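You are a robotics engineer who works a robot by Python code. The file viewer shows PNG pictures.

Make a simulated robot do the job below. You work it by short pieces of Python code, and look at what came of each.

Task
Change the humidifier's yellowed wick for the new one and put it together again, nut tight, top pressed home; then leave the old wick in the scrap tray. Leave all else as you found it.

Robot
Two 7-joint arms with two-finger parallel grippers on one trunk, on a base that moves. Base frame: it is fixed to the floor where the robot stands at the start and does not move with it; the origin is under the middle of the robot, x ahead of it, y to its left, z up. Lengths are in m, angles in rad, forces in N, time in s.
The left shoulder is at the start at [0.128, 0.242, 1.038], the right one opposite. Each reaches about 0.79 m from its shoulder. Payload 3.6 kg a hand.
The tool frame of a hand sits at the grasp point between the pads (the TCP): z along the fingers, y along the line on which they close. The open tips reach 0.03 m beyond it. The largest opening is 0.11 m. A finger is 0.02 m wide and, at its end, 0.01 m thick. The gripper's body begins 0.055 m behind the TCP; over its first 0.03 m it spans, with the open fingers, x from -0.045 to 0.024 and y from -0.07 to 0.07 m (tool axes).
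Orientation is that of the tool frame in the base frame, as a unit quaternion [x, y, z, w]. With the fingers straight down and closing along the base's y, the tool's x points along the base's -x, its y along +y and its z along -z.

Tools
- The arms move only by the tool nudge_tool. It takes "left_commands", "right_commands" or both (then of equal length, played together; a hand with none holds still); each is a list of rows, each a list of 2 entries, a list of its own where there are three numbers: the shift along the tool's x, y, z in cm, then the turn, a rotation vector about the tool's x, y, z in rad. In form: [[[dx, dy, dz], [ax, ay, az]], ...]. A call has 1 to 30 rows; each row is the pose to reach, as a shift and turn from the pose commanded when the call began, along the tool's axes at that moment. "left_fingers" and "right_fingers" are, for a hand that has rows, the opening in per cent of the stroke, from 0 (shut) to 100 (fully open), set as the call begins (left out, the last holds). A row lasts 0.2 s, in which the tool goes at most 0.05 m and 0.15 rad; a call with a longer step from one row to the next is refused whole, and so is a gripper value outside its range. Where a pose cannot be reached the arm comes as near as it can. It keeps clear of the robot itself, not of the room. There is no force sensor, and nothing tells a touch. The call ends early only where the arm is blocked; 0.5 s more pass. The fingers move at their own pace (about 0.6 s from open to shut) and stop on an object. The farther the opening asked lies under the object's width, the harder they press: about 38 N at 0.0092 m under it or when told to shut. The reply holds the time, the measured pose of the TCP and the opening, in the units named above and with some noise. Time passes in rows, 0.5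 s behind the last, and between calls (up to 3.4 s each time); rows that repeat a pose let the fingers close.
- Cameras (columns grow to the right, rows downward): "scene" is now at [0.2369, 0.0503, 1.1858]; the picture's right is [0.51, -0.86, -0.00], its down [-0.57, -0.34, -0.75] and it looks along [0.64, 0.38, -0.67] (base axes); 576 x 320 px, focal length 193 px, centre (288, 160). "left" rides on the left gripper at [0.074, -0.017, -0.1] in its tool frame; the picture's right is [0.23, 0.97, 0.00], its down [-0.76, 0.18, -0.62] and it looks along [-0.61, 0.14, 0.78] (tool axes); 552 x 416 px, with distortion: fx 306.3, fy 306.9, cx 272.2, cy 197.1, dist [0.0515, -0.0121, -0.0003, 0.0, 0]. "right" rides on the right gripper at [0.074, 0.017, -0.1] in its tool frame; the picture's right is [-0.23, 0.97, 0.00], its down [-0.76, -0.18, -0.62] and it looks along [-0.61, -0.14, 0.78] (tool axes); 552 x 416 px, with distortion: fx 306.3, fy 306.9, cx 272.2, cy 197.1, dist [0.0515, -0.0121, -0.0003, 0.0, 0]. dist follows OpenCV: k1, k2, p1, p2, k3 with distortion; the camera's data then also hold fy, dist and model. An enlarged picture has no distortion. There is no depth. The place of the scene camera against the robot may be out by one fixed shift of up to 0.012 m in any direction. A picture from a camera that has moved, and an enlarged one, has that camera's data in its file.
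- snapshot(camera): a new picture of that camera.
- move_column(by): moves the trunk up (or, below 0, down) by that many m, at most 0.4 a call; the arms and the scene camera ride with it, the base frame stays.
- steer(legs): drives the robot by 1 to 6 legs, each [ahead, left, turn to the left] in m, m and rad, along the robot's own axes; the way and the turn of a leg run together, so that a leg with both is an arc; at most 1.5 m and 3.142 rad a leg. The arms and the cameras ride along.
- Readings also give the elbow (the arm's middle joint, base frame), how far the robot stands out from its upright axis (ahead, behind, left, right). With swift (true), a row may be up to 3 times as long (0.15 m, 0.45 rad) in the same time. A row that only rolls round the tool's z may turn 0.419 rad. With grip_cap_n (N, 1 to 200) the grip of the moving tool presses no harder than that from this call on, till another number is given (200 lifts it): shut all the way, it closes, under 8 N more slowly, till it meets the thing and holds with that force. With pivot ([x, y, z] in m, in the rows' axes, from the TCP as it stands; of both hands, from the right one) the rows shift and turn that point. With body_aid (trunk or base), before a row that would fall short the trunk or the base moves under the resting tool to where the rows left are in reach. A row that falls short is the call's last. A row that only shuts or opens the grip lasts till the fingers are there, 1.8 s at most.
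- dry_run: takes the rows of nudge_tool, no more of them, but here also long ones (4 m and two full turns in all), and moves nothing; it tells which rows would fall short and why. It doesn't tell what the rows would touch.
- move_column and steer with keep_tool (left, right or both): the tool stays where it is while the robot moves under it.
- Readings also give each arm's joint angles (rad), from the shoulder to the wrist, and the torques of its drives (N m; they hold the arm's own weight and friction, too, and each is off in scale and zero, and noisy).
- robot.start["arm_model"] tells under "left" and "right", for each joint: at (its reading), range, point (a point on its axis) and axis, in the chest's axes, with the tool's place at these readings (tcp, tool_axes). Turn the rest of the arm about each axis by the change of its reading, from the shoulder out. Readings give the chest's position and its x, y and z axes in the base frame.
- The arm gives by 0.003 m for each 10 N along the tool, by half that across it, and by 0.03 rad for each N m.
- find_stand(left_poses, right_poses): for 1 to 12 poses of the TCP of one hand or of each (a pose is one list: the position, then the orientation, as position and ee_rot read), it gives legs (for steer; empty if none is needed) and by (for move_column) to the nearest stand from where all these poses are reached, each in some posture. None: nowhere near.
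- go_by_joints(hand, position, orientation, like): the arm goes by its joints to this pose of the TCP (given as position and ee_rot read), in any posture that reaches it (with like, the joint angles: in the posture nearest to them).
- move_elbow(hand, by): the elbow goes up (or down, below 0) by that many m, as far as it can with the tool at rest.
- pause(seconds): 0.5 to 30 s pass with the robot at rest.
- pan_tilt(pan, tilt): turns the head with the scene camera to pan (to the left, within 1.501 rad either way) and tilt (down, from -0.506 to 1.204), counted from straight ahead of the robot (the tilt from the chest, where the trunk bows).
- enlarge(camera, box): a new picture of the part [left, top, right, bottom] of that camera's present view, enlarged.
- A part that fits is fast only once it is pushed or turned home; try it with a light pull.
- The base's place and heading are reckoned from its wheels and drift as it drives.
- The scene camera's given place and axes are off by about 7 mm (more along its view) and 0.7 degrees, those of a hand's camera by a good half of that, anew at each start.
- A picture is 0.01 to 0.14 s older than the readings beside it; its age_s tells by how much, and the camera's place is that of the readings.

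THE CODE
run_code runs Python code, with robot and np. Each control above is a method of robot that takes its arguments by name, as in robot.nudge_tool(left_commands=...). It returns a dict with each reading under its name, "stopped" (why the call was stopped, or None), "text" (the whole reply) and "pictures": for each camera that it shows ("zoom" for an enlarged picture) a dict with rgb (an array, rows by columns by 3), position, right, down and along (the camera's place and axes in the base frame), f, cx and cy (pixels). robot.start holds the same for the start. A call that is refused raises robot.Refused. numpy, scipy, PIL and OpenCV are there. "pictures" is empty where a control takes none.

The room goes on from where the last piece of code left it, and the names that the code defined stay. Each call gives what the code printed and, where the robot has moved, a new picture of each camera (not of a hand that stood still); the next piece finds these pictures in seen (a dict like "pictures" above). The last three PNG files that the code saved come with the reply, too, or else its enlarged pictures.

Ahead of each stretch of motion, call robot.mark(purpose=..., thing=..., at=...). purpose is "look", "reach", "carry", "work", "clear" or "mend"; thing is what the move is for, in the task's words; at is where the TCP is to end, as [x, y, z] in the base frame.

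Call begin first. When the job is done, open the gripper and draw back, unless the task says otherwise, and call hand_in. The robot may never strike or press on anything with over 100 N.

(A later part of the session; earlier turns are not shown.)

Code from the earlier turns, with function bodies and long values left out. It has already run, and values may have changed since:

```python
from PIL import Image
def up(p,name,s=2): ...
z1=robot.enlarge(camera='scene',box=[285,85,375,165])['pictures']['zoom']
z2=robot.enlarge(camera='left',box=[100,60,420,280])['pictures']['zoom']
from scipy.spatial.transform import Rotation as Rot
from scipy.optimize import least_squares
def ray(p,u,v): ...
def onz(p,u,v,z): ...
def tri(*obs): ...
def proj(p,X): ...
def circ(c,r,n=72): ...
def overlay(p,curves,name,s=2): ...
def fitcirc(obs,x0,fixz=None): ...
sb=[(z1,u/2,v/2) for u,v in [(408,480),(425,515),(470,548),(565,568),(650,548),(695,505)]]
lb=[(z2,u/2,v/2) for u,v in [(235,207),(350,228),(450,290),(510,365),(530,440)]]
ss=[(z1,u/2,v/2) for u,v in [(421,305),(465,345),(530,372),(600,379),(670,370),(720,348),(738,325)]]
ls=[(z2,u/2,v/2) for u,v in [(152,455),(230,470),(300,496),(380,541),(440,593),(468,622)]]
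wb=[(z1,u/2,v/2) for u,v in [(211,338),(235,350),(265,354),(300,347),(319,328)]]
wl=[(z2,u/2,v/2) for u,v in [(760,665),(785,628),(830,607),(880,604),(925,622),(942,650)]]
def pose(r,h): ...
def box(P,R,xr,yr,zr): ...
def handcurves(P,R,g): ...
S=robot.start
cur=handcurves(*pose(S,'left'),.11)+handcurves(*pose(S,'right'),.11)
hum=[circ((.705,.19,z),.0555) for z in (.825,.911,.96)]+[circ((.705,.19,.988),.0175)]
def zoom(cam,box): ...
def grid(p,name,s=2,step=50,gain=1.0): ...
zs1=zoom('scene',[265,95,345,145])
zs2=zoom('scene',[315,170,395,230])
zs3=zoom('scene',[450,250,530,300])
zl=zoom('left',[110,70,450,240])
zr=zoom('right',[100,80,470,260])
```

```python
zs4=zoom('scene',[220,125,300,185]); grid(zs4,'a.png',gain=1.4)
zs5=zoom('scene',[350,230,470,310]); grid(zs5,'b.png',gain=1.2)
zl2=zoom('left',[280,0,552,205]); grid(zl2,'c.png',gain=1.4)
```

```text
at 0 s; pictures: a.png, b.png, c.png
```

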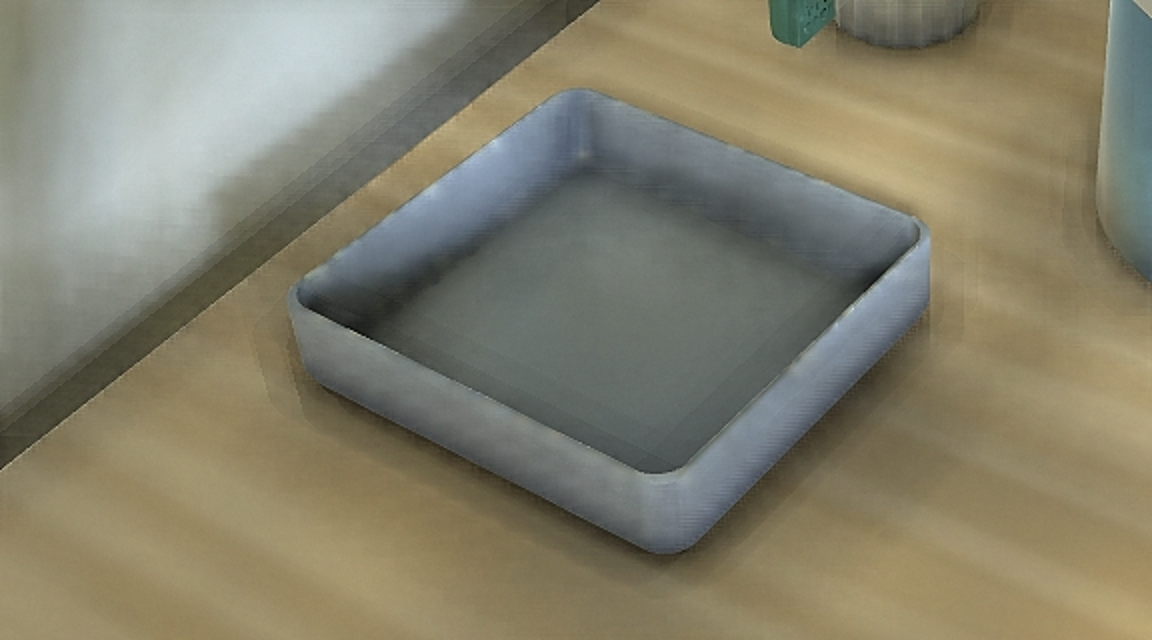

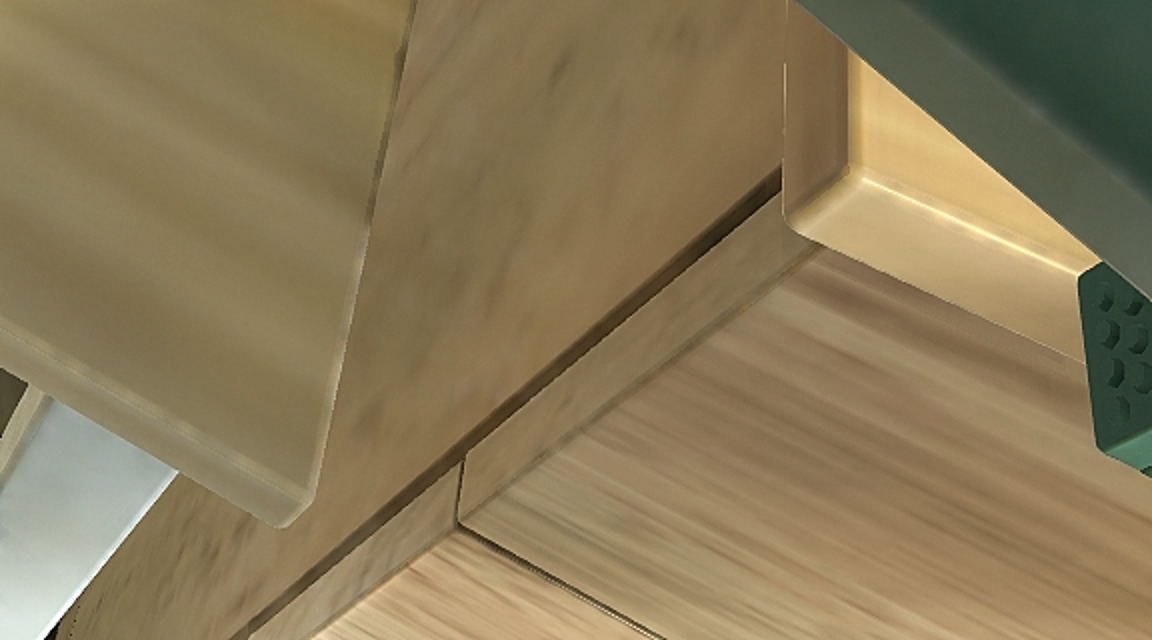

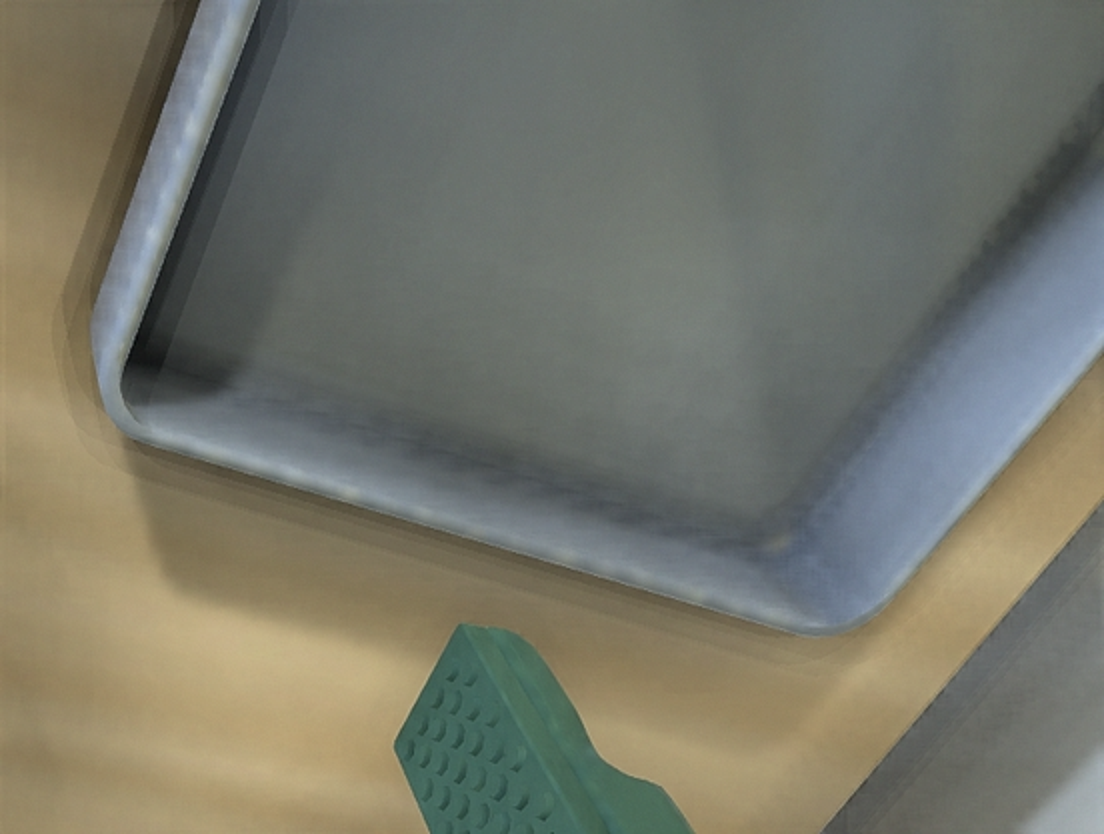

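```python
CAL={'scene':np.zeros(6),'left':np.zeros(6),'right':np.zeros(6)}
def corr(p,c):
    M=np.c_[p['right'],p['down'],p['along']]
    U,_,Vt=np.linalg.svd(M);M=U@Vt
    q=dict(p);q['position']=np.array(p['position'])+M@c[:3]
    M2=M@Rot.from_rotvec(c[3:]).as_matrix()
    q['right'],q['down'],q['along']=M2.T
    return q
for p in (z1,zs1,zs2,zs3,zs4,zs5,S['pictures']['scene']): p['cam']='scene'
for p in (z2,zl,zl2,S['pictures']['left']): p['cam']='left'
for p in (zr,S['pictures']['right']): p['cam']='right'
def C(p,cal=None): return corr(p,(cal or CAL)[p['cam']])
PL,RL=pose(S,'left');PR,RR=pose(S,'right')
# finger obs: pic,u,v,P,R,gap,sx,sy
FO=[(zs1,268,441,PL,RL,.11,1,1),(zs1,310,405,PL,RL,.11,-1,1),(zs1,709,580,PL,RL,.11,1,-1),
    (zs2,462,582,PR,RR,.11,1,1),(zs3,388,462,PR,RR,.11,1,-1),(zs3,354,190,PR,RR,.11,-1,-1),
    (zl,183,253,PL,RL,.11,1,-1),(zl,182,370,PL,RL,.11,-1,-1),(zl,915,412,PL,RL,.11,1,1),(zl,861,511,PL,RL,.11,-1,1),
    (zr,141,388,PR,RR,.11,1,-1),(zr,192,482,PR,RR,.11,-1,-1),(zr,851,246,PR,RR,.11,1,1),(zr,851,358,PR,RR,.11,-1,1)]
PTS={'trayFR':[(zs4,924,222),(zl2,115,425)],'trayFL':[(zs4,577,88),(zl2,845,632)],
     'tabNR':[(zs5,311,500),(zr,446,154)],'chest':[(zs5,853,174),(zr,313,480)],'drawer':[(zs5,459,526),(zr,378,213)]}
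CIR={'foot':[(p,u*2,v*2) for p,u,v in sb+lb],'seam':[(p,u*2,v*2) for p,u,v in ss+ls],'wick':[(p,u*2,v*2) for p,u,v in wb+wl]}
def solve():
    names=list(PTS)
    x0=np.r_[np.zeros(18),0.01,0,0.03,0.72,0.2,0.055,0.82,0.9,0.75,0.33,0.022,np.concatenate([tri(*[(p,u/2,v/2) for p,u,v in PTS[n]])[0] for n in names])]
    def f(x):
        cal={'scene':x[:6],'left':x[6:12],'right':x[12:18]};w,yo,tz=x[18:21];hx,hy,hr,zt,zs,wx,wy,wr=x[21:29]
        r=list(x[:3]/0.011)+list(x[3:6]/0.009)+list(x[6:9]/0.003)+list(x[9:12]/0.005)+list(x[12:15]/0.003)+list(x[15:18]/0.005)
        r+=[(w-.01)/.001,yo/.0005,(tz-.03)/.001]
        for p,u,v,P,R,g,sx,sy in FO:
            X=P+R.apply([sx*w,sy*(g/2+yo),tz]);o,d=ray(C(p,cal),u/2,v/2)
            r+=list(np.cross(d,X-o)/(0.0006 if p['cam']=='scene' else 0.0003))
        for i,n in enumerate(names):
            X=x[29+3*i:32+3*i]
            for p,u,v in PTS[n]:
                o,d=ray(C(p,cal),u/2,v/2);r+=list(np.cross(d,X-o)/0.001)
        r+=[(x[31]-x[34])/0.0003,(x[37]-zt+0.001)/0.001]
        for n,(cx,cy,rr,z) in {'foot':(hx,hy,hr-0.001,zt+.001),'seam':(hx,hy,hr,zs),'wick':(wx,wy,wr,zt+.001)}.items():
            r+=[(np.linalg.norm(onz(C(p,cal),u/2,v/2,z)[:2]-[cx,cy])-rr)/0.001 for p,u,v in CIR[n]]
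        return np.array(r)
    s=least_squares(f,x0,x_scale=0.01);return s
s=solve();x=s.x
print(np.round(s.fun,1));print(x[:18].reshape(3,6),x[18:21],x[21:29],x[29:].reshape(-1,3))
print(np.sqrt(np.diag(np.linalg.inv(s.jac.T@s.jac)))[:29])
CAL={'scene':x[:6],'left':x[6:12],'right':x[12:18]}
```

```text
[ 0.7  1.2 -2.3  0.4 -0.3  0.9 -1.3  0.9 -1.6 -0.6 -0.4 -0.7  2.  -1.9
  0.8 -0.1  0.6 -1.1 -0.4  1.   0.1 -0.2  0.  -0.3  0.2 -0.7 -0.4  0.5
  0.3  0.9 -0.4  0.2 -0.2 -0.   0.1 -0.1 -0.1 -0.  -0.   0.1 -0.   0.
 -0.5 -1.  -0.1 -0.  -0.2 -0.1 -0.1  0.9  0.5 -0.2 -0.6  0.3  0.4  0.2
  0.1  0.   0.6  0.2  0.   0.   0.  -0.3 -0.1 -0.4  0.4  0.2  0.2  0.
 -0.  -0.   0.   0.   0.   0.3  0.5  0.  -0.3 -0.4 -0.   0.1 -0.   0.1
 -0.1  0.  -0.1  0.1 -0.   0.  -0.1  0.  -0.   0.   0.1 -0.6  0.4  1.2
  0.4 -1.3  0.8 -0.4 -0.1 -0.2  0.1  0.   0.4 -0.4  0.9  0.  -0.5  0.2
  0.1 -0.4  0.1  0.1 -0.1 -0.5 -0.1  0.2 -0.8 -0.5  0.1  0.5 -0.8  0.2
  0.5  0.5  0.2 -0.2]
[[ 0.0073  0.0128 -0.0253  0.0032 -0.0027  0.008 ]
 [-0.0039  0.0027 -0.0048 -0.0031 -0.0021 -0.0034]
 [ 0.0059 -0.0056  0.0023 -0.0003  0.0029 -0.0055]] [0.0096 0.0005 0.0301] [0.726  0.1822 0.0604 0.8031 0.8915 0.7705 0.3452 0.0268] [[ 0.6325  0.2593  0.8309]
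 [ 0.6388  0.3889  0.8309]
 [ 0.3754 -0.0498  0.8021]
 [ 0.3912 -0.0762  0.9637]
 [ 0.4035 -0.0887  0.7636]]
[0.0012 0.0014 0.0011 0.0023 0.0022 0.0035 0.0007 0.0008 0.001  0.004
 0.0039 0.0024 0.0007 0.0008 0.001  0.0041 0.0037 0.0024 0.0001 0.0003
 0.0009 0.0015 0.0005 0.0005 0.002  0.0016 0.0022 0.0014 0.0007]
at 0 s; pictures: none, as the robot has not moved
```

```python
Z1=C(z1);SC=C(S['pictures']['scene'])
sp=[(Z1,u/2,v/2) for u,v in [(556,63),(580,47),(612,43),(650,51),(670,70),(650,85),(612,88),(575,81)]]
for z in [0.96,0.97,0.975,0.98,0.985]: print(z,fitcirc(sp,[0.72,0.2,0.02],z)[0])
spb=[(C(zs1),u/2,v/2) for u,v in [(854,90),(875,115),(910,126),(945,130),(990,124),(1022,104)]]
for z in [0.94,0.945,0.95,0.955]: print('base',z,fitcirc(spb,[0.72,0.2,0.02],z)[0])
for n,(u,v) in dict(tabNL=(562,550),tabFL=(850,335),tabback=(1100,408),tabNR=(1127,885)).items(): print(n,onz(SC,u/3,v/3,0.803))
print('tab back',onz(C(zs1),492/2,283/2,.803),onz(C(zs1),645/2,325/2,.803),'left',onz(C(zs1),0,405/2,.803),onz(C(zs1),205/2,247/2,.803))
print('tray',[onz(C(zs4),u/2,v/2,.831) for u,v in [(292,298),(660,480),(924,222),(577,88)]])
print('floor wall', onz(SC,610/3,955/3,0),onz(SC,795/3,700/3,0),'leg',onz(SC,742/3,842/3,0))
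o,d=ray(SC,820/3,20/3);print([o+d*(xx-o[0])/d[0] for xx in (0.84,0.86,0.88,0.9)])
hum=[circ((.726,.182,z),.0604) for z in (.803,.8915,.945)]+[circ((.726,.182,z),.0195) for z in (.95,.978)]+[circ((.7705,.345,z),.027) for z in (.803,.9)]
overlay(Z1,cur+hum,'a.png')
```

```text
0.96 [0.7711 0.1953 0.0208]
0.97 [0.7473 0.1883 0.0199]
0.975 [0.7354 0.1847 0.0195]
0.98 [0.7235 0.1812 0.019 ]
0.985 [0.7117 0.1776 0.0186]
base 0.94 [-241.1512  -89.5234  257.9924]
base 0.945 [0.7425 0.1869 0.0189]
base 0.95 [0.7319 0.1837 0.0185]
base 0.955 [0.7213 0.1806 0.0182]
tabNL [0.3782 0.4429 0.803 ]
tabFL [0.8531 0.4287 0.803 ]
tabback [0.8435 0.0783 0.803 ]
tabNR [ 0.3707 -0.0489  0.803 ]
tab back [0.8435 0.3508 0.803 ] [0.8437 0.2973 0.803 ] left [0.7073 0.4437 0.803 ] [0.8184 0.4432 0.803 ]
tray [array([0.5149, 0.3953, 0.831 ]), array([0.5065, 0.2652, 0.831 ]), array([0.6322, 0.2597, 0.831 ]), array([0.6386, 0.3887, 0.831 ])]
floor wall [0.1687 0.4894 0.    ] [0.6754 0.4834 0.    ] leg [ 0.403   0.4081 -0.    ]
[array([0.84  , 0.4464, 1.1536]), array([0.86  , 0.4598, 1.1523]), array([0.88  , 0.4731, 1.1511]), array([0.9   , 0.4865, 1.1498])]
at 0 s; pictures: a.png
```

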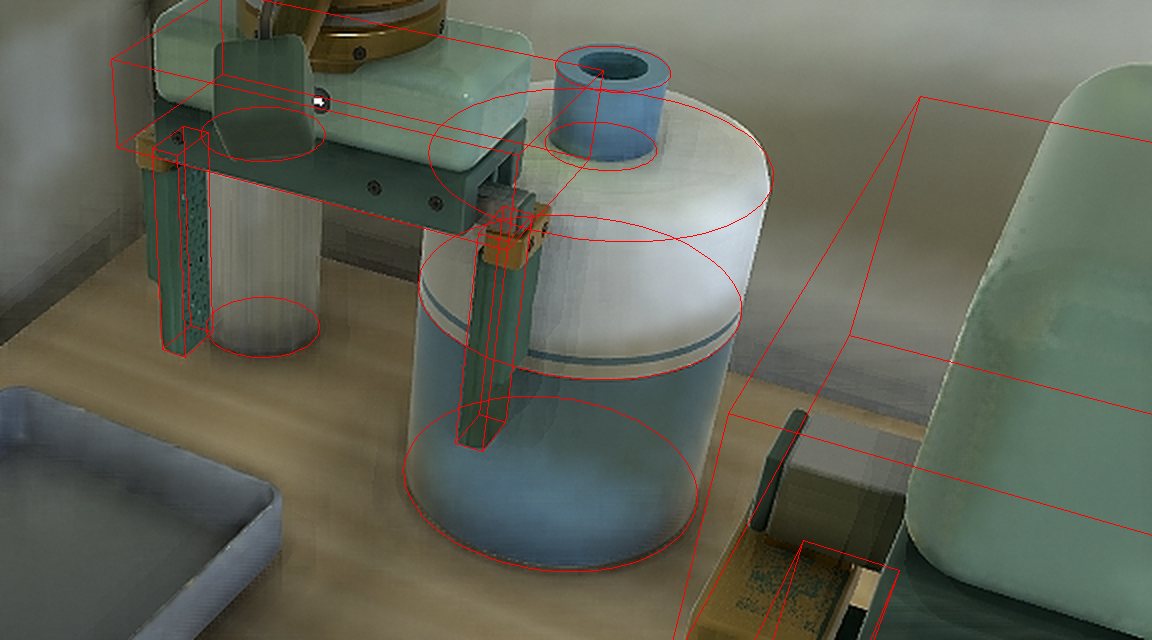

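```python
Rdown=Rot.from_quat([0,1,0,0])
def Ry(yaw,tilt=0): # yaw about base z; tilt: fingers lean forward (+)
    return Rot.from_euler('z',yaw)*Rot.from_euler('y',-tilt)*Rdown
def pz(P,R): return [float(a) for a in P]+[float(a) for a in R.as_quat()]
Ls=[pz((.726,.182,.986),Ry(0)),pz((.726,.182,1.08),Ry(0)),pz((.7705,.345,.89),Ry(0)),pz((.7705,.345,1.03),Ry(0)),pz((.57,.33,.88),Ry(0)),pz((.55,.1,.9),Ry(0))]
for l in Ls:
    r=robot.find_stand(left_poses=[l]);print(l[:3],r['text'])
r=robot.find_stand(left_poses=Ls);print(r)
r=robot.find_stand(left_poses=Ls,right_poses=[pz((.70,.13,.90),Ry(0.6,0.6))]);print(r)
```

```text
[0.726, 0.182, 0.986] legs: [[0.075, 0.0, 0.0], [0.0, 0.0, -0.262]]
by: 0.0
[0.726, 0.182, 1.08] legs: [[0.075, 0.0, 0.0], [0.0, 0.0, -0.524]]
by: 0.0
[0.7705, 0.345, 0.89] legs: [[0.075, 0.075, 0.0], [0.0, 0.0, -0.524]]
by: 0.0
[0.7705, 0.345, 1.03] legs: [[0.15, 0.15, 0.0], [0.0, 0.0, -0.262]]
by: 0.0
[0.57, 0.33, 0.88] legs: []
by: 0.0
[0.55, 0.1, 0.9] legs: []
by: 0.0
{'stopped': None, 'text': 'legs: [[0.15, 0.15, 0.0], [0.0, 0.0, -0.262]]\nby: 0.1', 'legs': [[0.15, 0.15, 0.0], [0.0, 0.0, -0.262]], 'by': 0.1, 'pictures': {}}
{'stopped': None, 'text': 'legs: [[0.15, 0.15, 0.0], [0.0, 0.0, -0.262]]\nby: 0.1', 'legs': [[0.15, 0.15, 0.0], [0.0, 0.0, -0.262]], 'by': 0.1, 'pictures': {}}
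at 0 s; pictures: scene
```

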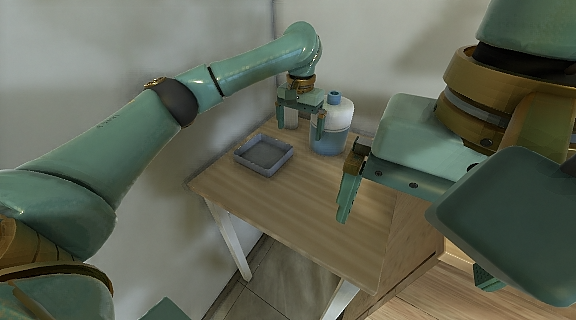

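```python
robot.mark(purpose='look',thing='floor between the base and the table',at=[0.638,0.242,0.91])
r=robot.pan_tilt(pan=0.532,tilt=1.2)
print(r['text'])
pd=r['pictures']['scene'];pd['cam']='scene'
grid(pd,'a.png',s=3,gain=1.3)
```

```text
time: 1.3
left_position: [0.6383, 0.2419, 0.9101]
left_ee_rot: [-0.001, 1.0, 0.001, -0.001]
left_finger_gap: 0.1101
left_joint angles: [1.833, 0.602, -1.278, 1.302, 2.293, -2.29, 1.515]
left_joint torques: [15.15, 0.67, 8.95, 1.61, -0.04, -0.14, 0.14]
left_elbow: [0.4025, 0.3923, 1.0308]
right_position: [0.3473, -0.0221, 1.0384]
right_ee_rot: [0.0, 1.0, 0.0, -0.001]
right_finger_gap: 0.1101
right_joint angles: [2.293, 0.272, -1.272, 2.037, -1.768, 2.149, -2.016]
right_joint torques: [10.43, 1.9, 6.78, -2.19, -0.04, 0.0, -0.03]
right_elbow: [0.4067, -0.2994, 1.1701]
trunk travel left (down, up): [-0.157, 0.606]
robot x, y, heading: [0.0009, 0.0008, 0.001]
stands out: [0.689, 0.27, 0.47, 0.363]
chest position: [0.1096, 0.001, 1.044]
chest axes: [[0.9525, 0.0, -0.3045], [0.0, 1.0, -0.0001], [0.3045, 0.0001, 0.9525]]
head pan, tilt: [0.532, 1.199]
Traceback (most recent call last):
  File "code12", line 5, in <module>
    pd=r['pictures']['scene'];pd['cam']='scene'
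       ~~~~~~~~~~~~~^^^^^^^^^
KeyError: 'scene'
at 1 s; pictures: scene
```

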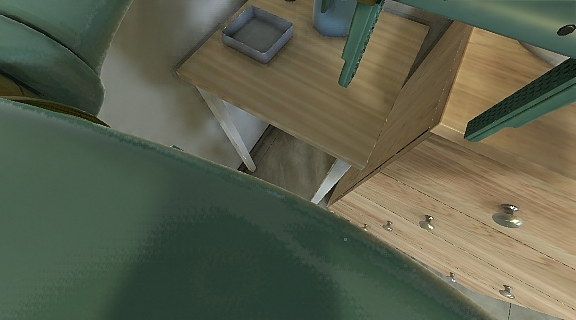

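```python
pd=seen['scene'];pd['cam']='scene';print({a:b for a,b in pd.items() if a!='rgb'})
PD=C(pd)
for u,v in [(175,149),(250,176),(320,205),(400,248),(450,285)]:
    print([onz(PD,u,v,z) for z in (0,0.25)])
RC=C(S['pictures']['right'])
print(tri((PD,510,214),(RC,51,147)),tri((PD,428,220),(RC,120,86)),tri((PD,388,225),(RC,158,52)),tri((PD,364,228),(RC,182,30)))
grid(zoom('scene',[140,110,400,270]),'a.png',gain=1.3)
overlay(PD,cur+hum+[np.array([[0.3754,-0.0498,0.8021]]),np.array([[0.3782,0.4429,0.803]]),np.array([[0.3912,-0.0762,0.9637]])],'b.png',3)
```

```text
{'position': array([0.2063, 0.0322, 1.1469]), 'right': array([ 0.5076, -0.8616, -0.0003]), 'down': array([-0.803 , -0.473 , -0.3626]), 'along': array([ 0.3123,  0.1843, -0.9319]), 'f': 192.7, 'cx': 288.0, 'cy': 160.0, 'age_s': 0.048, 'cam': 'scene'}
[array([0.2755, 0.9435, 0.    ]), array([0.2576, 0.7444, 0.25  ])]
[array([0.371 , 0.4038, 0.    ]), array([0.3326, 0.3205, 0.25  ])]
[array([ 0.4309, -0.0584,  0.    ]), array([ 0.3796, -0.0426,  0.25  ])]
[array([ 0.4429, -0.543 ,  0.    ]), array([ 0.3891, -0.4233,  0.25  ])]
[array([ 0.4032, -0.8208,  0.    ]), array([ 0.3579, -0.6416,  0.25  ])]
(array([ 0.3659, -0.2276,  0.8913]), [0.003766981799465006, 0.0037669817994649807]) (array([ 0.3611, -0.2154,  0.7497]), [0.0013449870418207708, 0.0013449870418207604]) (array([ 0.3656, -0.2253,  0.5577]), [0.00017445091094673727, 0.00017445091094673516]) (array([ 0.3704, -0.2364,  0.3304]), [0.001953990247912018, 0.00195399024791205])
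at 1 s; pictures: a.png, b.png
```

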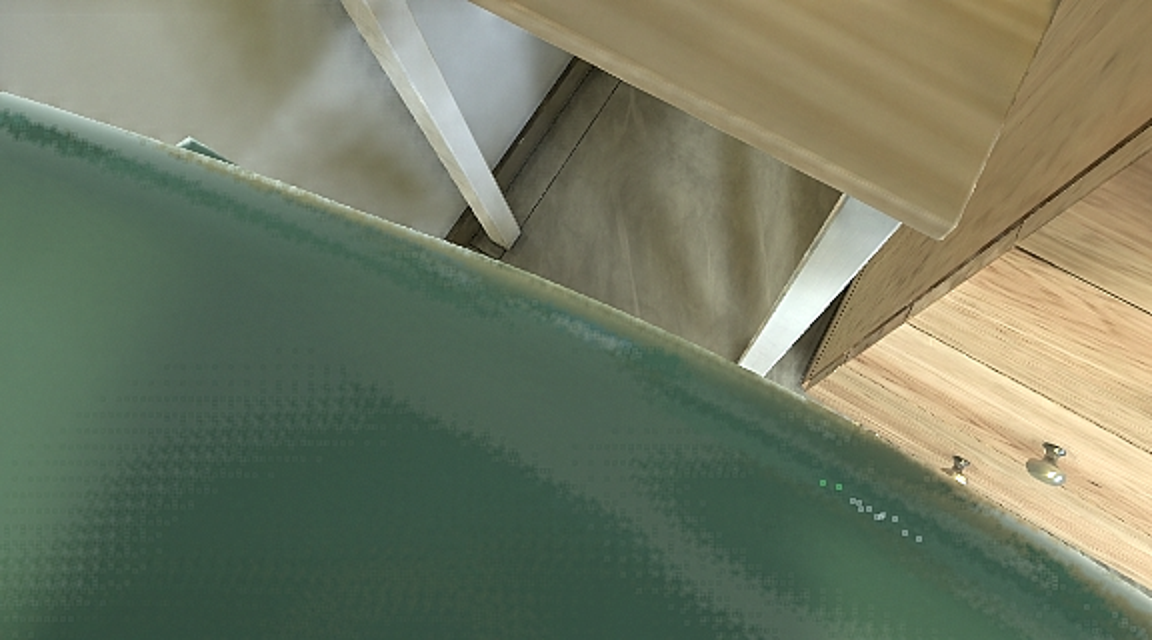

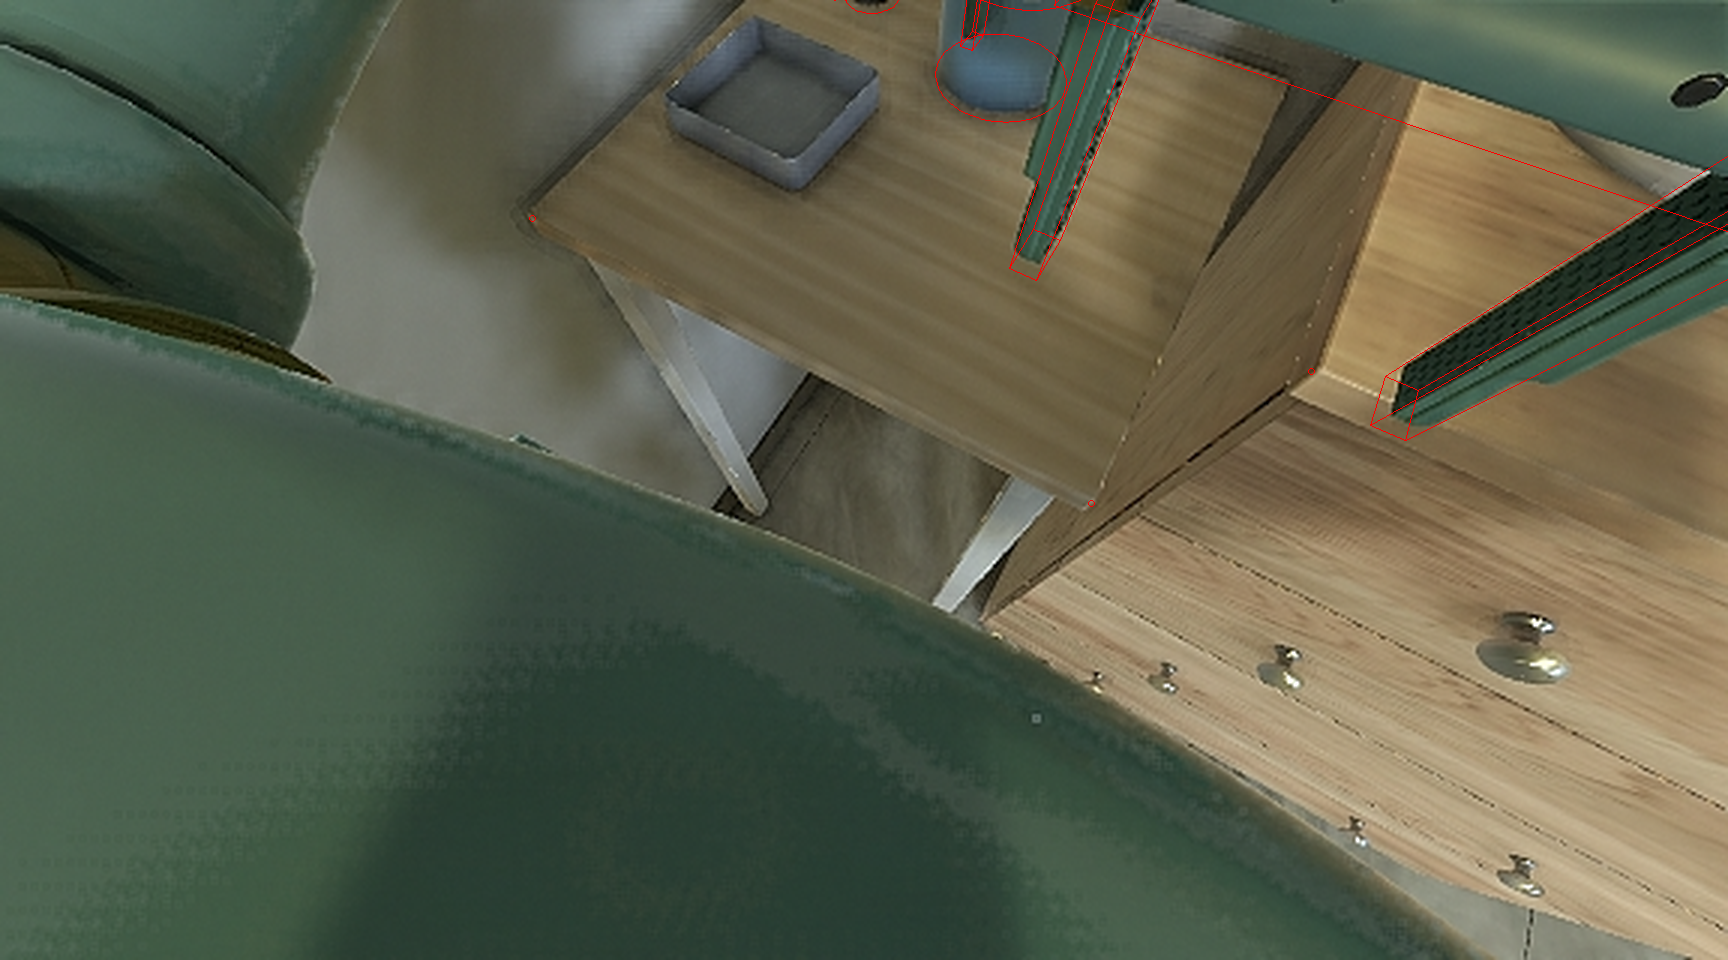

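```python
AM=robot.start['arm_model']
def fk(h,q):
    m=AM[h];R=np.eye(3);t=np.zeros(3);pts=[]
    for i in range(7):
        a=np.array(m['axis'][i]);a=a/np.linalg.norm(a);p=np.array(m['point'][i])
        pts.append(R@p+t)
        Ri=Rot.from_rotvec(a*(q[i]-m['at'][i])).as_matrix()
        t=R@(p-Ri@p)+t;R=R@Ri
    T=np.array(m['tool_axes']).T
    return R@np.array(m['tcp'])+t,R@T,pts
def chest(r): return np.array(r['chest position']),np.array(r['chest axes']).T
c0,A0=chest(S)
p,Rm,pts=fk('left',S['left_joint angles']);print(c0+A0@p,A0@Rm,c0+A0@pts[3])
def chest_at(bx,by,th):
    Rz=Rot.from_euler('z',th).as_matrix();return Rz@c0+[bx,by,0],Rz@A0
def ik(h,ch,P,R,q0,wel=None):
    c,A=ch;lo,hi=np.array(AM[h]['range']).T;Rt=R.as_matrix()
    def f(q):
        p,Rm,pts=fk(h,q)
        r=list((c+A@p-P)*1000)+list(Rot.from_matrix(A@Rm@Rt.T).as_rotvec()*300)+list((q-q0)*0.1)
        return r
    s=least_squares(f,np.clip(q0,lo+.051,hi-.051),bounds=(lo+.05,hi-.05))
    p,Rm,pts=fk(h,s.x)
    return s.x,np.linalg.norm(s.fun[:6]),c+A@pts[3]
q0=np.array(S['left_joint angles'])
for b in [(0.05,-0.05,-0.4),(0.05,-0.03,-0.3),(0.04,-0.06,-0.55)]:
    ch=chest_at(*b);print(b,'shoulder',ch[0]+ch[1]@[.0192,.2416,0])
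    for P in [(.638,.242,.91),(.726,.182,.986),(.726,.182,1.07),(.726,.182,.93),(.7705,.345,.9),(.7705,.345,1.03),(.573,.31,.9),(.6,.05,.9),(.58,.17,.85)]:
        q,e,el=ik('left',ch,np.array(P),Ry(0),q0);print('  ',P,np.round(q,2),round(e,1),np.round(el,3))
print(robot.dry_run(left_commands=[[[0,0,-10],[0,0,0]],[[-8.8,-6,-10],[0,0,0]]])['text'])
```

```text
[0.637  0.2424 0.9104] [[-1.0001  0.0002  0.0005]
 [ 0.0002  1.     -0.0012]
 [-0.0005 -0.0012 -1.0001]] [0.4009 0.3963 1.0335]
(0.05, -0.05, -0.4) shoulder [0.2623 0.1236 1.0381]
   (0.638, 0.242, 0.91) [ 1.81  1.59 -1.3   1.89  2.41 -2.19  1.48] 0.0 [0.404 0.403 1.044]
   (0.726, 0.182, 0.986) [ 2.07  1.19 -1.38  1.45  2.61 -2.53  1.68] 0.0 [0.499 0.327 1.07 ]
   (0.726, 0.182, 1.07) [ 2.71  1.04 -2.09  1.27  2.81 -2.42  1.5 ] 0.0 [0.484 0.307 1.161]
   (0.726, 0.182, 0.93) [ 1.85  1.23 -1.26  1.52  2.41 -2.34  1.56] 0.0 [0.493 0.336 1.043]
   (0.7705, 0.345, 0.9) [ 1.75  1.26 -1.16  0.98  2.17 -2.24  0.89] 0.0 [0.486 0.343 1.034]
   (0.7705, 0.345, 1.03) [ 2.19  1.09 -1.28  0.7   2.44 -2.79  1.18] 0.0 [0.511 0.305 1.098]
   (0.573, 0.31, 0.9) [ 1.91  1.89 -1.42  2.03  2.39 -2.16  1.3 ] 0.0 [0.315 0.432 1.04 ]
   (0.6, 0.05, 0.9) [ 1.86  1.17 -1.37  2.1   2.4  -2.15  2.09] 0.0 [0.507 0.32  1.041]
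   (0.58, 0.17, 0.85) [ 1.72  1.59 -1.4   2.21  2.19 -1.91  1.65] 0.0 [0.407 0.402 1.039]
(0.05, -0.03, -0.3) shoulder [0.2439 0.164  1.0381]
   (0.638, 0.242, 0.91) [ 1.79  1.36 -1.27  1.86  2.41 -2.23  1.59] 0.0 [0.42  0.423 1.039]
   (0.726, 0.182, 0.986) [ 2.06  0.97 -1.39  1.37  2.56 -2.47  1.67] 0.0 [0.502 0.337 1.078]
   (0.726, 0.182, 1.07) [ 2.39  0.87 -1.68  1.18  2.81 -2.57  1.67] 0.0 [0.496 0.316 1.145]
   (0.726, 0.182, 0.93) [ 1.87  1.01 -1.29  1.44  2.39 -2.33  1.59] 0.0 [0.499 0.345 1.044]
   (0.7705, 0.345, 0.9) [ 1.77  1.06 -1.15  0.96  2.15 -2.26  0.97] 0.0 [0.488 0.361 1.031]
   (0.7705, 0.345, 1.03) [ 2.15  0.91 -1.26  0.67  2.42 -2.72  1.19] 0.0 [0.507 0.322 1.103]
   (0.573, 0.31, 0.9) [ 1.83  1.68 -1.35  2.04  2.39 -2.13  1.41] 0.0 [0.332 0.465 1.045]
   (0.6, 0.05, 0.9) [ 1.89  0.92 -1.41  1.98  2.38 -2.14  2.11] 0.0 [0.514 0.323 1.044]
   (0.58, 0.17, 0.85) [ 1.67  1.33 -1.32  2.15  2.21 -2.    1.78] 0.0 [0.429 0.416 1.023]
(0.04, -0.06, -0.55) shoulder [0.2758 0.08   1.0381]
   (0.638, 0.242, 0.91) [ 1.9   1.85 -1.38  1.88  2.41 -2.2   1.36] 0.0 [0.386 0.373 1.043]
   (0.726, 0.182, 0.986) [ 2.04  1.44 -1.31  1.49  2.67 -2.66  1.71] 0.0 [0.493 0.305 1.057]
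   (0.726, 0.182, 1.07) [ 2.92  1.26 -2.2   1.31  2.81 -2.62  1.61] 11.1 [0.491 0.289 1.13 ]
   (0.726, 0.182, 0.93) [ 1.83  1.5  -1.26  1.56  2.42 -2.32  1.46] 0.0 [0.481 0.317 1.045]
   (0.7705, 0.345, 0.9) [ 1.78  1.47 -1.23  0.92  2.18 -2.19  0.75] 0.0 [0.487 0.312 1.042]
   (0.7705, 0.345, 1.03) [ 2.35  1.25 -1.37  0.61  2.34 -2.81  1.05] 0.0 [0.519 0.268 1.1  ]
   (0.573, 0.31, 0.9) [ 2.01  2.13 -1.46  1.98  2.41 -2.27  1.22] 0.0 [0.303 0.392 1.023]
   (0.6, 0.05, 0.9) [ 1.81  1.47 -1.31  2.18  2.42 -2.15  2.01] 0.0 [0.487 0.312 1.042]
   (0.58, 0.17, 0.85) [ 1.84  1.89 -1.53  2.23  2.19 -1.9   1.51] 0.0 [0.377 0.376 1.042]
left hand would fall short: row 2 (row 2: the arm is stretched; short by 0.023 m and 0.0 rad; no clear posture reaches the last pose from here; it does with the base 0.1 m ahead and 0.0 to the left; it does with the tool turned by [0.0, -0.524, 0.0] rad about the base axes; with body_aid the robot looks for a place from which the rows are in reach)
at 1 s; pictures: scene
```

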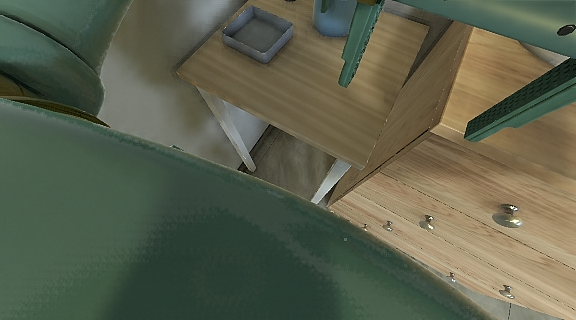

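```python
from scipy.spatial.transform import Slerp
CMD={'left':(np.array([0.6383,0.2421,0.91]),Rdown),'right':(np.array([0.3473,-0.0219,1.038]),Rdown)}
LAST=[r]
def path(start,wps,v=0.15,w=0.55,blend=0.03,ease=True):
    Ps=[start[0]]+[np.array(a[0],float) for a in wps];Rs=[start[1]]+[a[1] for a in wps]
    seg=[max(np.linalg.norm(Ps[i+1]-Ps[i])/v,(Rs[i].inv()*Rs[i+1]).magnitude()/w,1e-4) for i in range(len(wps))]
    T=np.r_[0,np.cumsum(seg)];sl=Slerp(T,Rot.concatenate(Rs));Ps=np.array(Ps)
    lin=lambda t:np.array([np.interp(t,T,Ps[:,k]) for k in range(3)])
    def pos(t):
        for i in range(1,len(T)-1):
            b=min(blend/v,seg[i-1]/2,seg[i]/2)
            if b>0 and abs(t-T[i])<b:
                u=(t-T[i]+b)/(2*b);return (1-u)**2*lin(T[i]-b)+2*u*(1-u)*Ps[i]+u*u*lin(T[i]+b)
        return lin(t)
    ta=min(0.4,T[-1]) if ease else 0
    n=max(1,int(np.ceil((T[-1]+ta)/0.2)));tt=np.linspace(0,n*0.2,2001)
    vv=np.minimum(1,np.minimum(tt,tt[-1]-tt)/max(ta,1e-6))+1e-9;ss_=np.cumsum(vv);ss_=(ss_-ss_[0])/(ss_[-1]-ss_[0])*T[-1]
    out=[]
    for k in range(1,n+1):
        t=min(np.interp(k*0.2,tt,ss_),T[-1]);out.append((pos(t),sl([t])[0]))
    return out
def rows(start,ps):
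    P0,R0=start;return [[[float(a) for a in R0.inv().apply(P-P0)*100],[float(a) for a in (R0.inv()*R).as_rotvec()]] for P,R in ps]
def brief(r,h='left'):
    P,R=pose(r,h);Pc,Rc=CMD[h]
    print('t',r['time'],'stopped',r['stopped'],'P',P,'err mm',np.round((P-Pc)*1000,1),'rot err',np.round((R*Rc.inv()).as_rotvec(),3),'gap',r[h+'_finger_gap'])
    print('  q',r[h+'_joint angles'],'tau',r[h+'_joint torques'],'elbow',r[h+'_elbow'],'chest',r['chest position'])
def tag(r):
    for k,p in r['pictures'].items(): p['cam']=k
def run(ps,h='left',fingers=None,dry=False,**kw):
    rw=rows(CMD[h],ps)
    if dry:
        print(len(rw),'rows;',robot.dry_run(**{h+'_commands':rw})['text']);return
    a={h+'_commands':rw};a.update(kw)
    if fingers is not None:a[h+'_fingers']=fingers
    r=robot.nudge_tool(**a);CMD[h]=ps[-1];LAST[0]=r;tag(r);brief(r,h)
    extra=[l for l in r['text'].split('\n') if not l.startswith(('time','left_','right_','trunk travel','robot x','stands','chest','head'))]
    if extra:print(extra)
    return r
def go(wps,h='left',fingers=None,dry=False,v=0.15,w=0.55,blend=0.03,**kw):
    return run(path(CMD[h],wps,v,w,blend),h,fingers,dry,**kw)
wp=[((.636,.238,.985),Ry(0,0.15)),((.675,.185,1.035),Ry(0,0.4))]
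go(wp,dry=True)
ch=chest_at(0,0,0);print(ik('left',ch,np.array(wp[1][0]),wp[1][1],q0));print(ik('left',chest_at(.035,-.06,-.42),np.array(wp[1][0]),wp[1][1],q0))
```

```text
8 rows; every row is in reach
(array([ 1.9945,  0.486 , -1.1763,  1.3407,  2.0319, -2.1888,  1.5455]), np.float64(1.470356469156599e-05), array([0.4132, 0.3646, 1.0825]))
(array([ 1.9955,  1.4509, -1.1142,  1.8978,  2.3222, -2.3324,  1.6616]), np.float64(5.5044700997591114e-05), array([0.4318, 0.3643, 1.0583]))
at 1 s; pictures: scene
```

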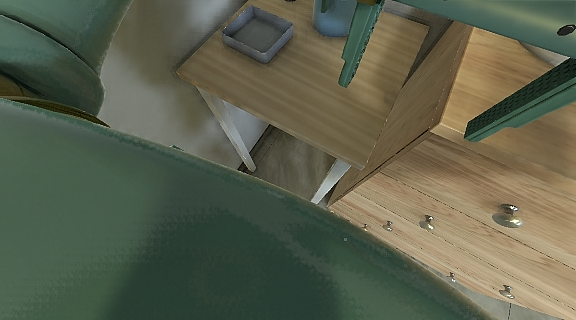

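```python
robot.mark(purpose='reach',thing="humidifier's top",at=[0.675,0.185,1.035])
r=go(wp,fingers=65)
rA=r
pA=robot.snapshot(camera='left')['pictures']['left'];pA['cam']='left'
zA=zoom('left',[120,100,420,326]);zA['cam']='left'
hum=[circ((.726,.182,z),.0604) for z in (.803,.8915,.945)]+[circ((.726,.182,z),.019) for z in (.953,.979)]+[circ((.7705,.345,z),.027) for z in (.803,.9)]
overlay(C(pA),hum,'a.png');grid(zA,'b.png')
```

```text
t 3.9 stopped None P [0.673  0.186  1.0347] err mm [-2.   1.  -0.3] rot err [-0.004 -0.001 -0.003] gap 0.0719
  q [1.981, 0.494, -1.161, 1.358, 2.03, -2.201, 1.557] tau [15.31, 0.51, 8.71, 1.55, -0.2, -0.16, 0.17] elbow [0.4132, 0.366, 1.0786] chest [0.1095, -0.0002, 1.0456]
["left joints allow a turn about the tool's z of: [4.887, -1.571]"]
at 4 s; pictures: scene, left, a.png, b.png
```

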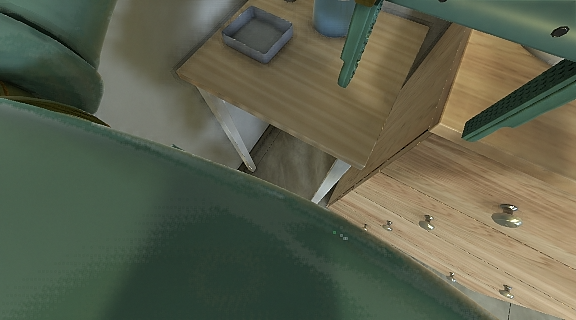

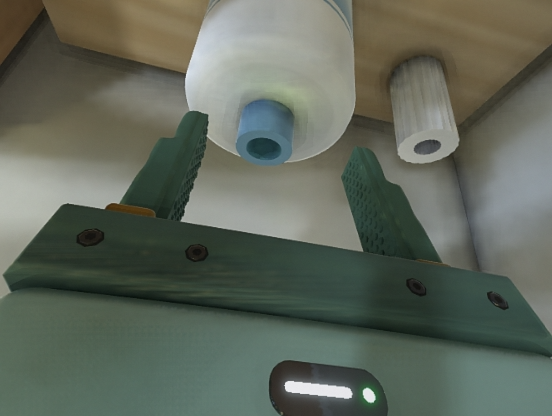

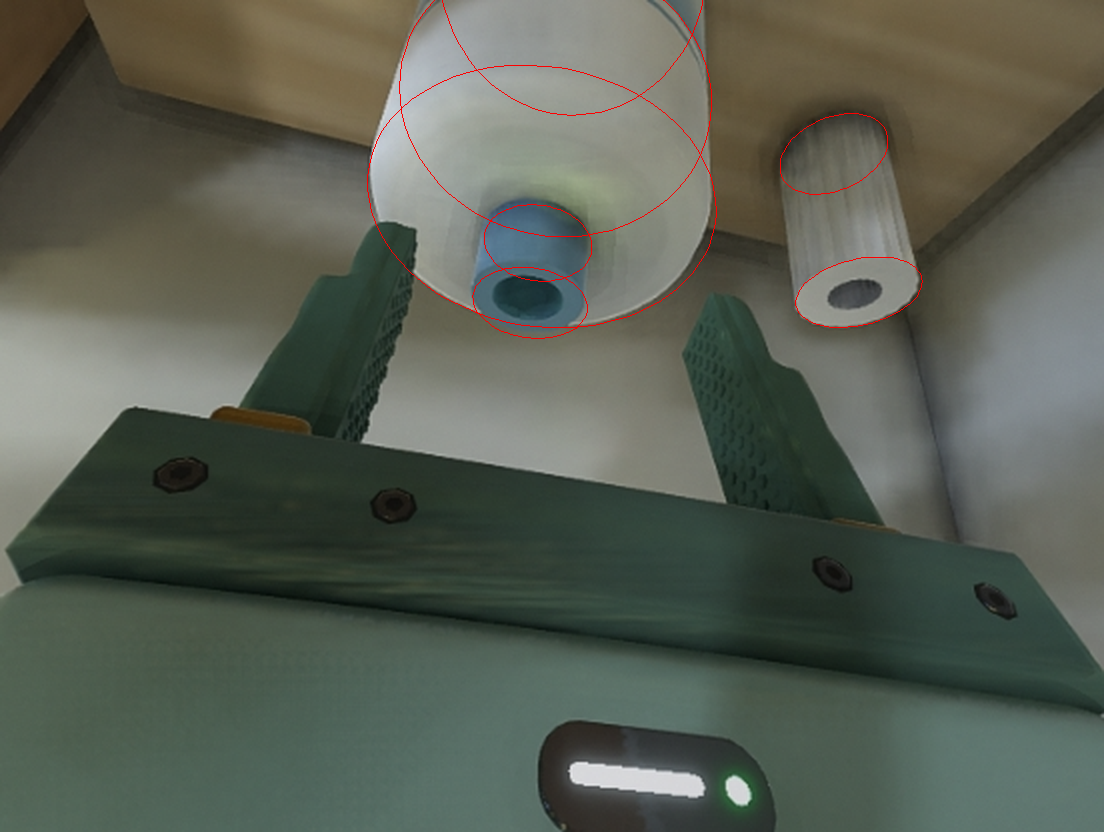

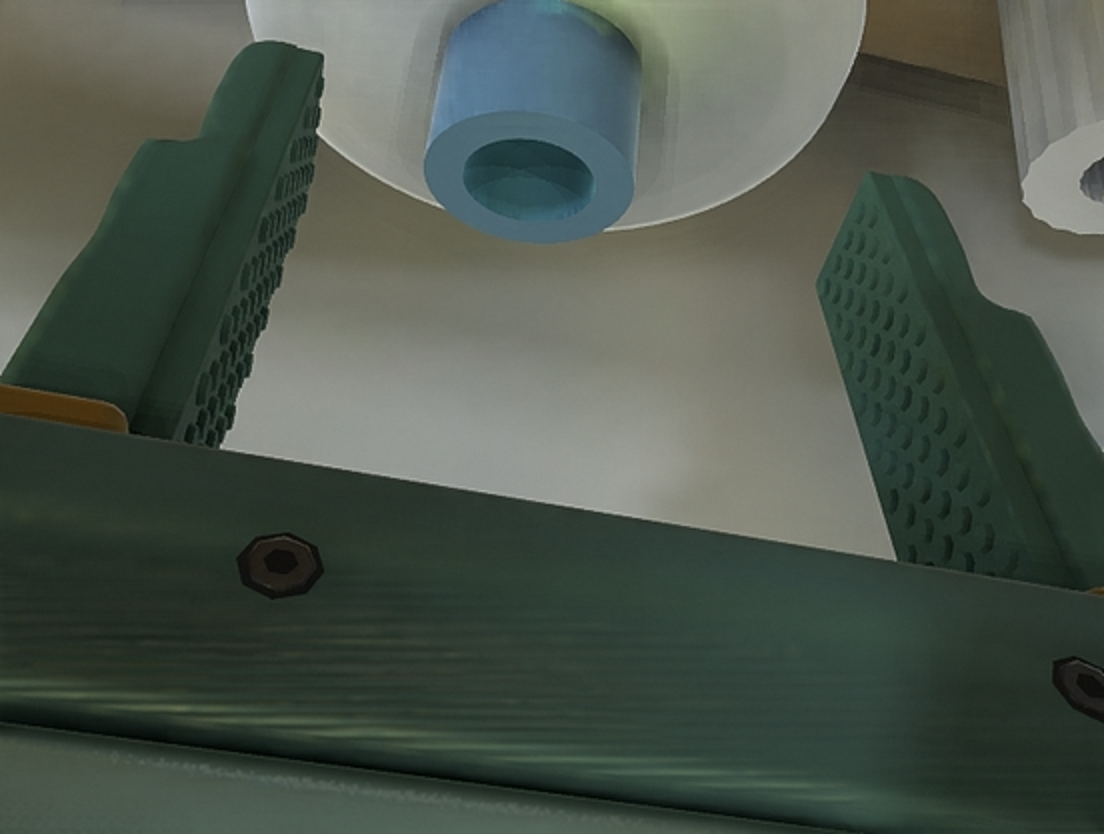

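```python
zA2=zoom('left',[350,40,510,180]);zA2['cam']='left'
zA3=zoom('left',[170,20,370,180]);zA3['cam']='left'
robot.mark(purpose='reach',thing="humidifier's top",at=[0.675,0.185,1.035])
r=robot.steer(legs=[[0.047,-0.052,-0.42]],keep_tool='left');tag(r)
print(r['text'])
r=robot.pan_tilt(pan=0.93,tilt=0.6);print(r['text'])
grid(zA2,'a.png')
```

```text
time: 7.9
left_position: [0.6713, 0.1945, 1.0353]
left_ee_rot: [-0.007, 0.98, 0.001, 0.201]
left_finger_gap: 0.0719
left_joint angles: [2.049, 1.461, -1.173, 1.906, 2.318, -2.316, 1.653]
left_joint torques: [6.81, -0.92, 8.46, 0.04, -0.21, -0.19, 0.09]
left_elbow: [0.4212, 0.373, 1.0614]
right_position: [0.3463, -0.2162, 1.0393]
right_ee_rot: [0.201, 0.98, 0.0, -0.001]
right_finger_gap: 0.1101
right_joint angles: [2.288, 0.269, -1.274, 2.037, -1.77, 2.145, -2.014]
right_joint torques: [10.77, 1.58, 6.83, -2.23, -0.04, 0.03, -0.04]
right_elbow: [0.2877, -0.4966, 1.1702]
trunk travel left (down, up): [-0.158, 0.605]
robot x, y, heading: [0.0367, -0.0571, -0.405]
stands out: [0.52, 0.325, 0.613, 0.362]
chest position: [0.1361, -0.1008, 1.0445]
chest axes: [[0.8754, -0.3766, -0.3032], [0.395, 0.9187, -0.0004], [0.2787, -0.1194, 0.9529]]
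head pan, tilt: [0.532, 1.199]
time: 9.3
left_position: [0.6713, 0.1944, 1.0353]
left_ee_rot: [-0.007, 0.98, 0.001, 0.2]
left_finger_gap: 0.0719
left_joint angles: [2.049, 1.461, -1.173, 1.906, 2.318, -2.316, 1.653]
left_joint torques: [6.49, -0.98, 8.48, 0.4, -0.24, -0.13, 0.14]
left_elbow: [0.4212, 0.373, 1.0614]
right_position: [0.3463, -0.2163, 1.0393]
right_ee_rot: [0.201, 0.98, 0.0, -0.001]
right_finger_gap: 0.1101
right_joint angles: [2.29, 0.269, -1.274, 2.037, -1.77, 2.145, -2.014]
right_joint torques: [10.28, 1.97, 6.87, -2.06, -0.05, 0.0, -0.04]
right_elbow: [0.2877, -0.4966, 1.1702]
trunk travel left (down, up): [-0.158, 0.605]
robot x, y, heading: [0.0366, -0.057, -0.405]
stands out: [0.521, 0.325, 0.613, 0.362]
chest position: [0.136, -0.1009, 1.0445]
chest axes: [[0.8755, -0.3763, -0.3032], [0.3949, 0.9187, -0.0002], [0.2787, -0.1196, 0.9529]]
head pan, tilt: [0.932, 0.6]
at 9 s; pictures: scene, right, left, a.png
```

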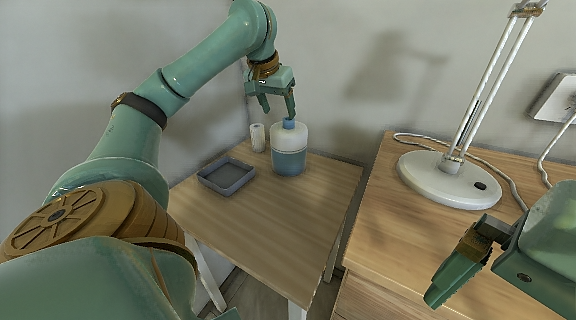

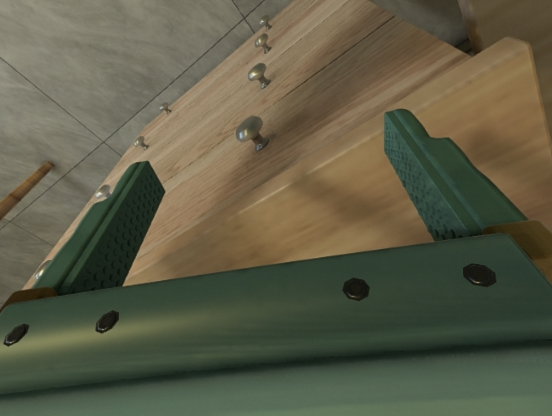

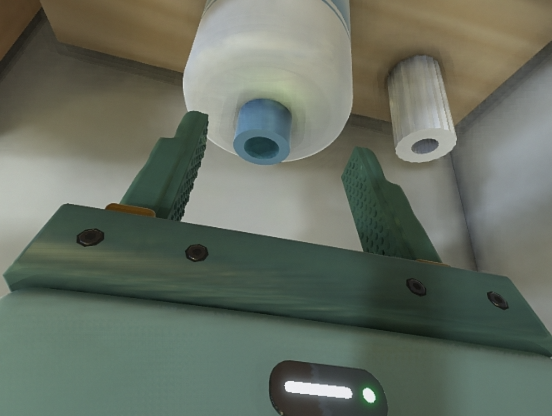

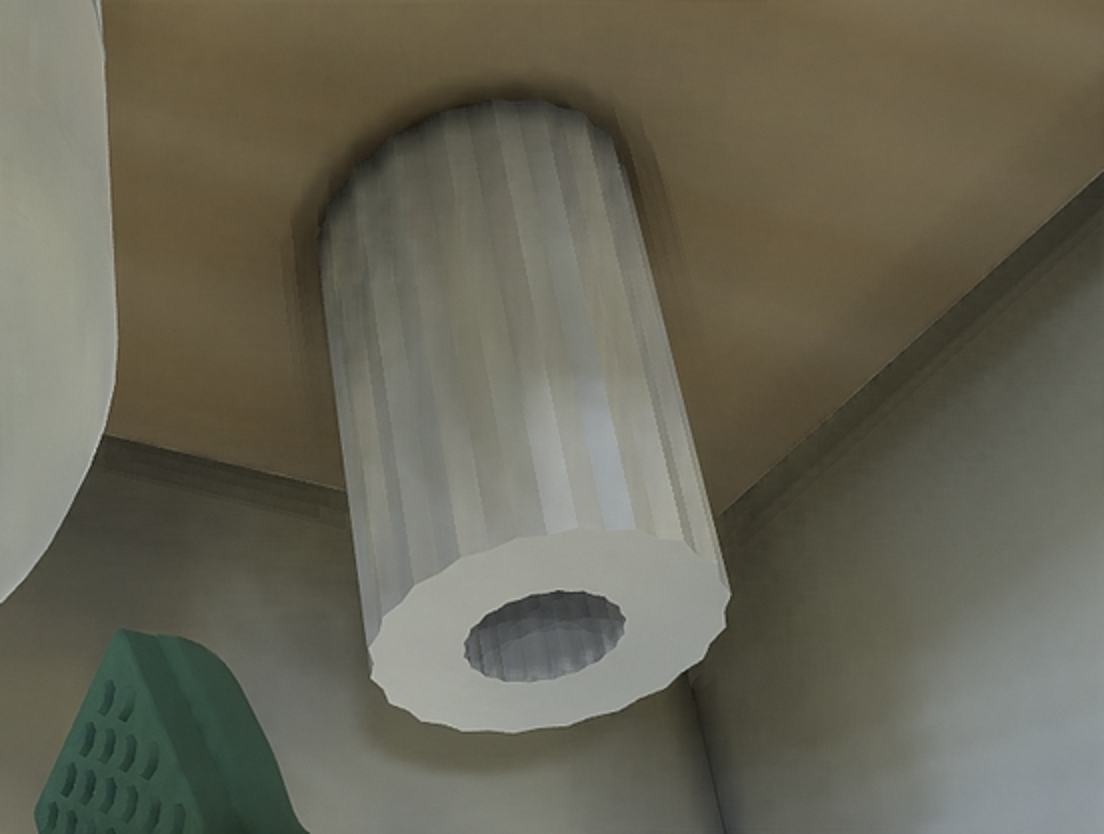

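```python
rB=r
def zoom(cam,box):
    p=robot.enlarge(camera=cam,box=box)['pictures']['zoom'];p['cam']=cam;return p
zB1=zoom('scene',[225,85,345,185]);grid(zB1,'a.png',s=3,gain=1.2)
zB2=zoom('left',[170,20,390,186]);grid(zB2,'b.png',gain=1.3)
zB3=zoom('left',[350,40,510,180]);grid(zB3,'c.png',gain=1.3)
```

```text
at 9 s; pictures: a.png, b.png, c.png
```

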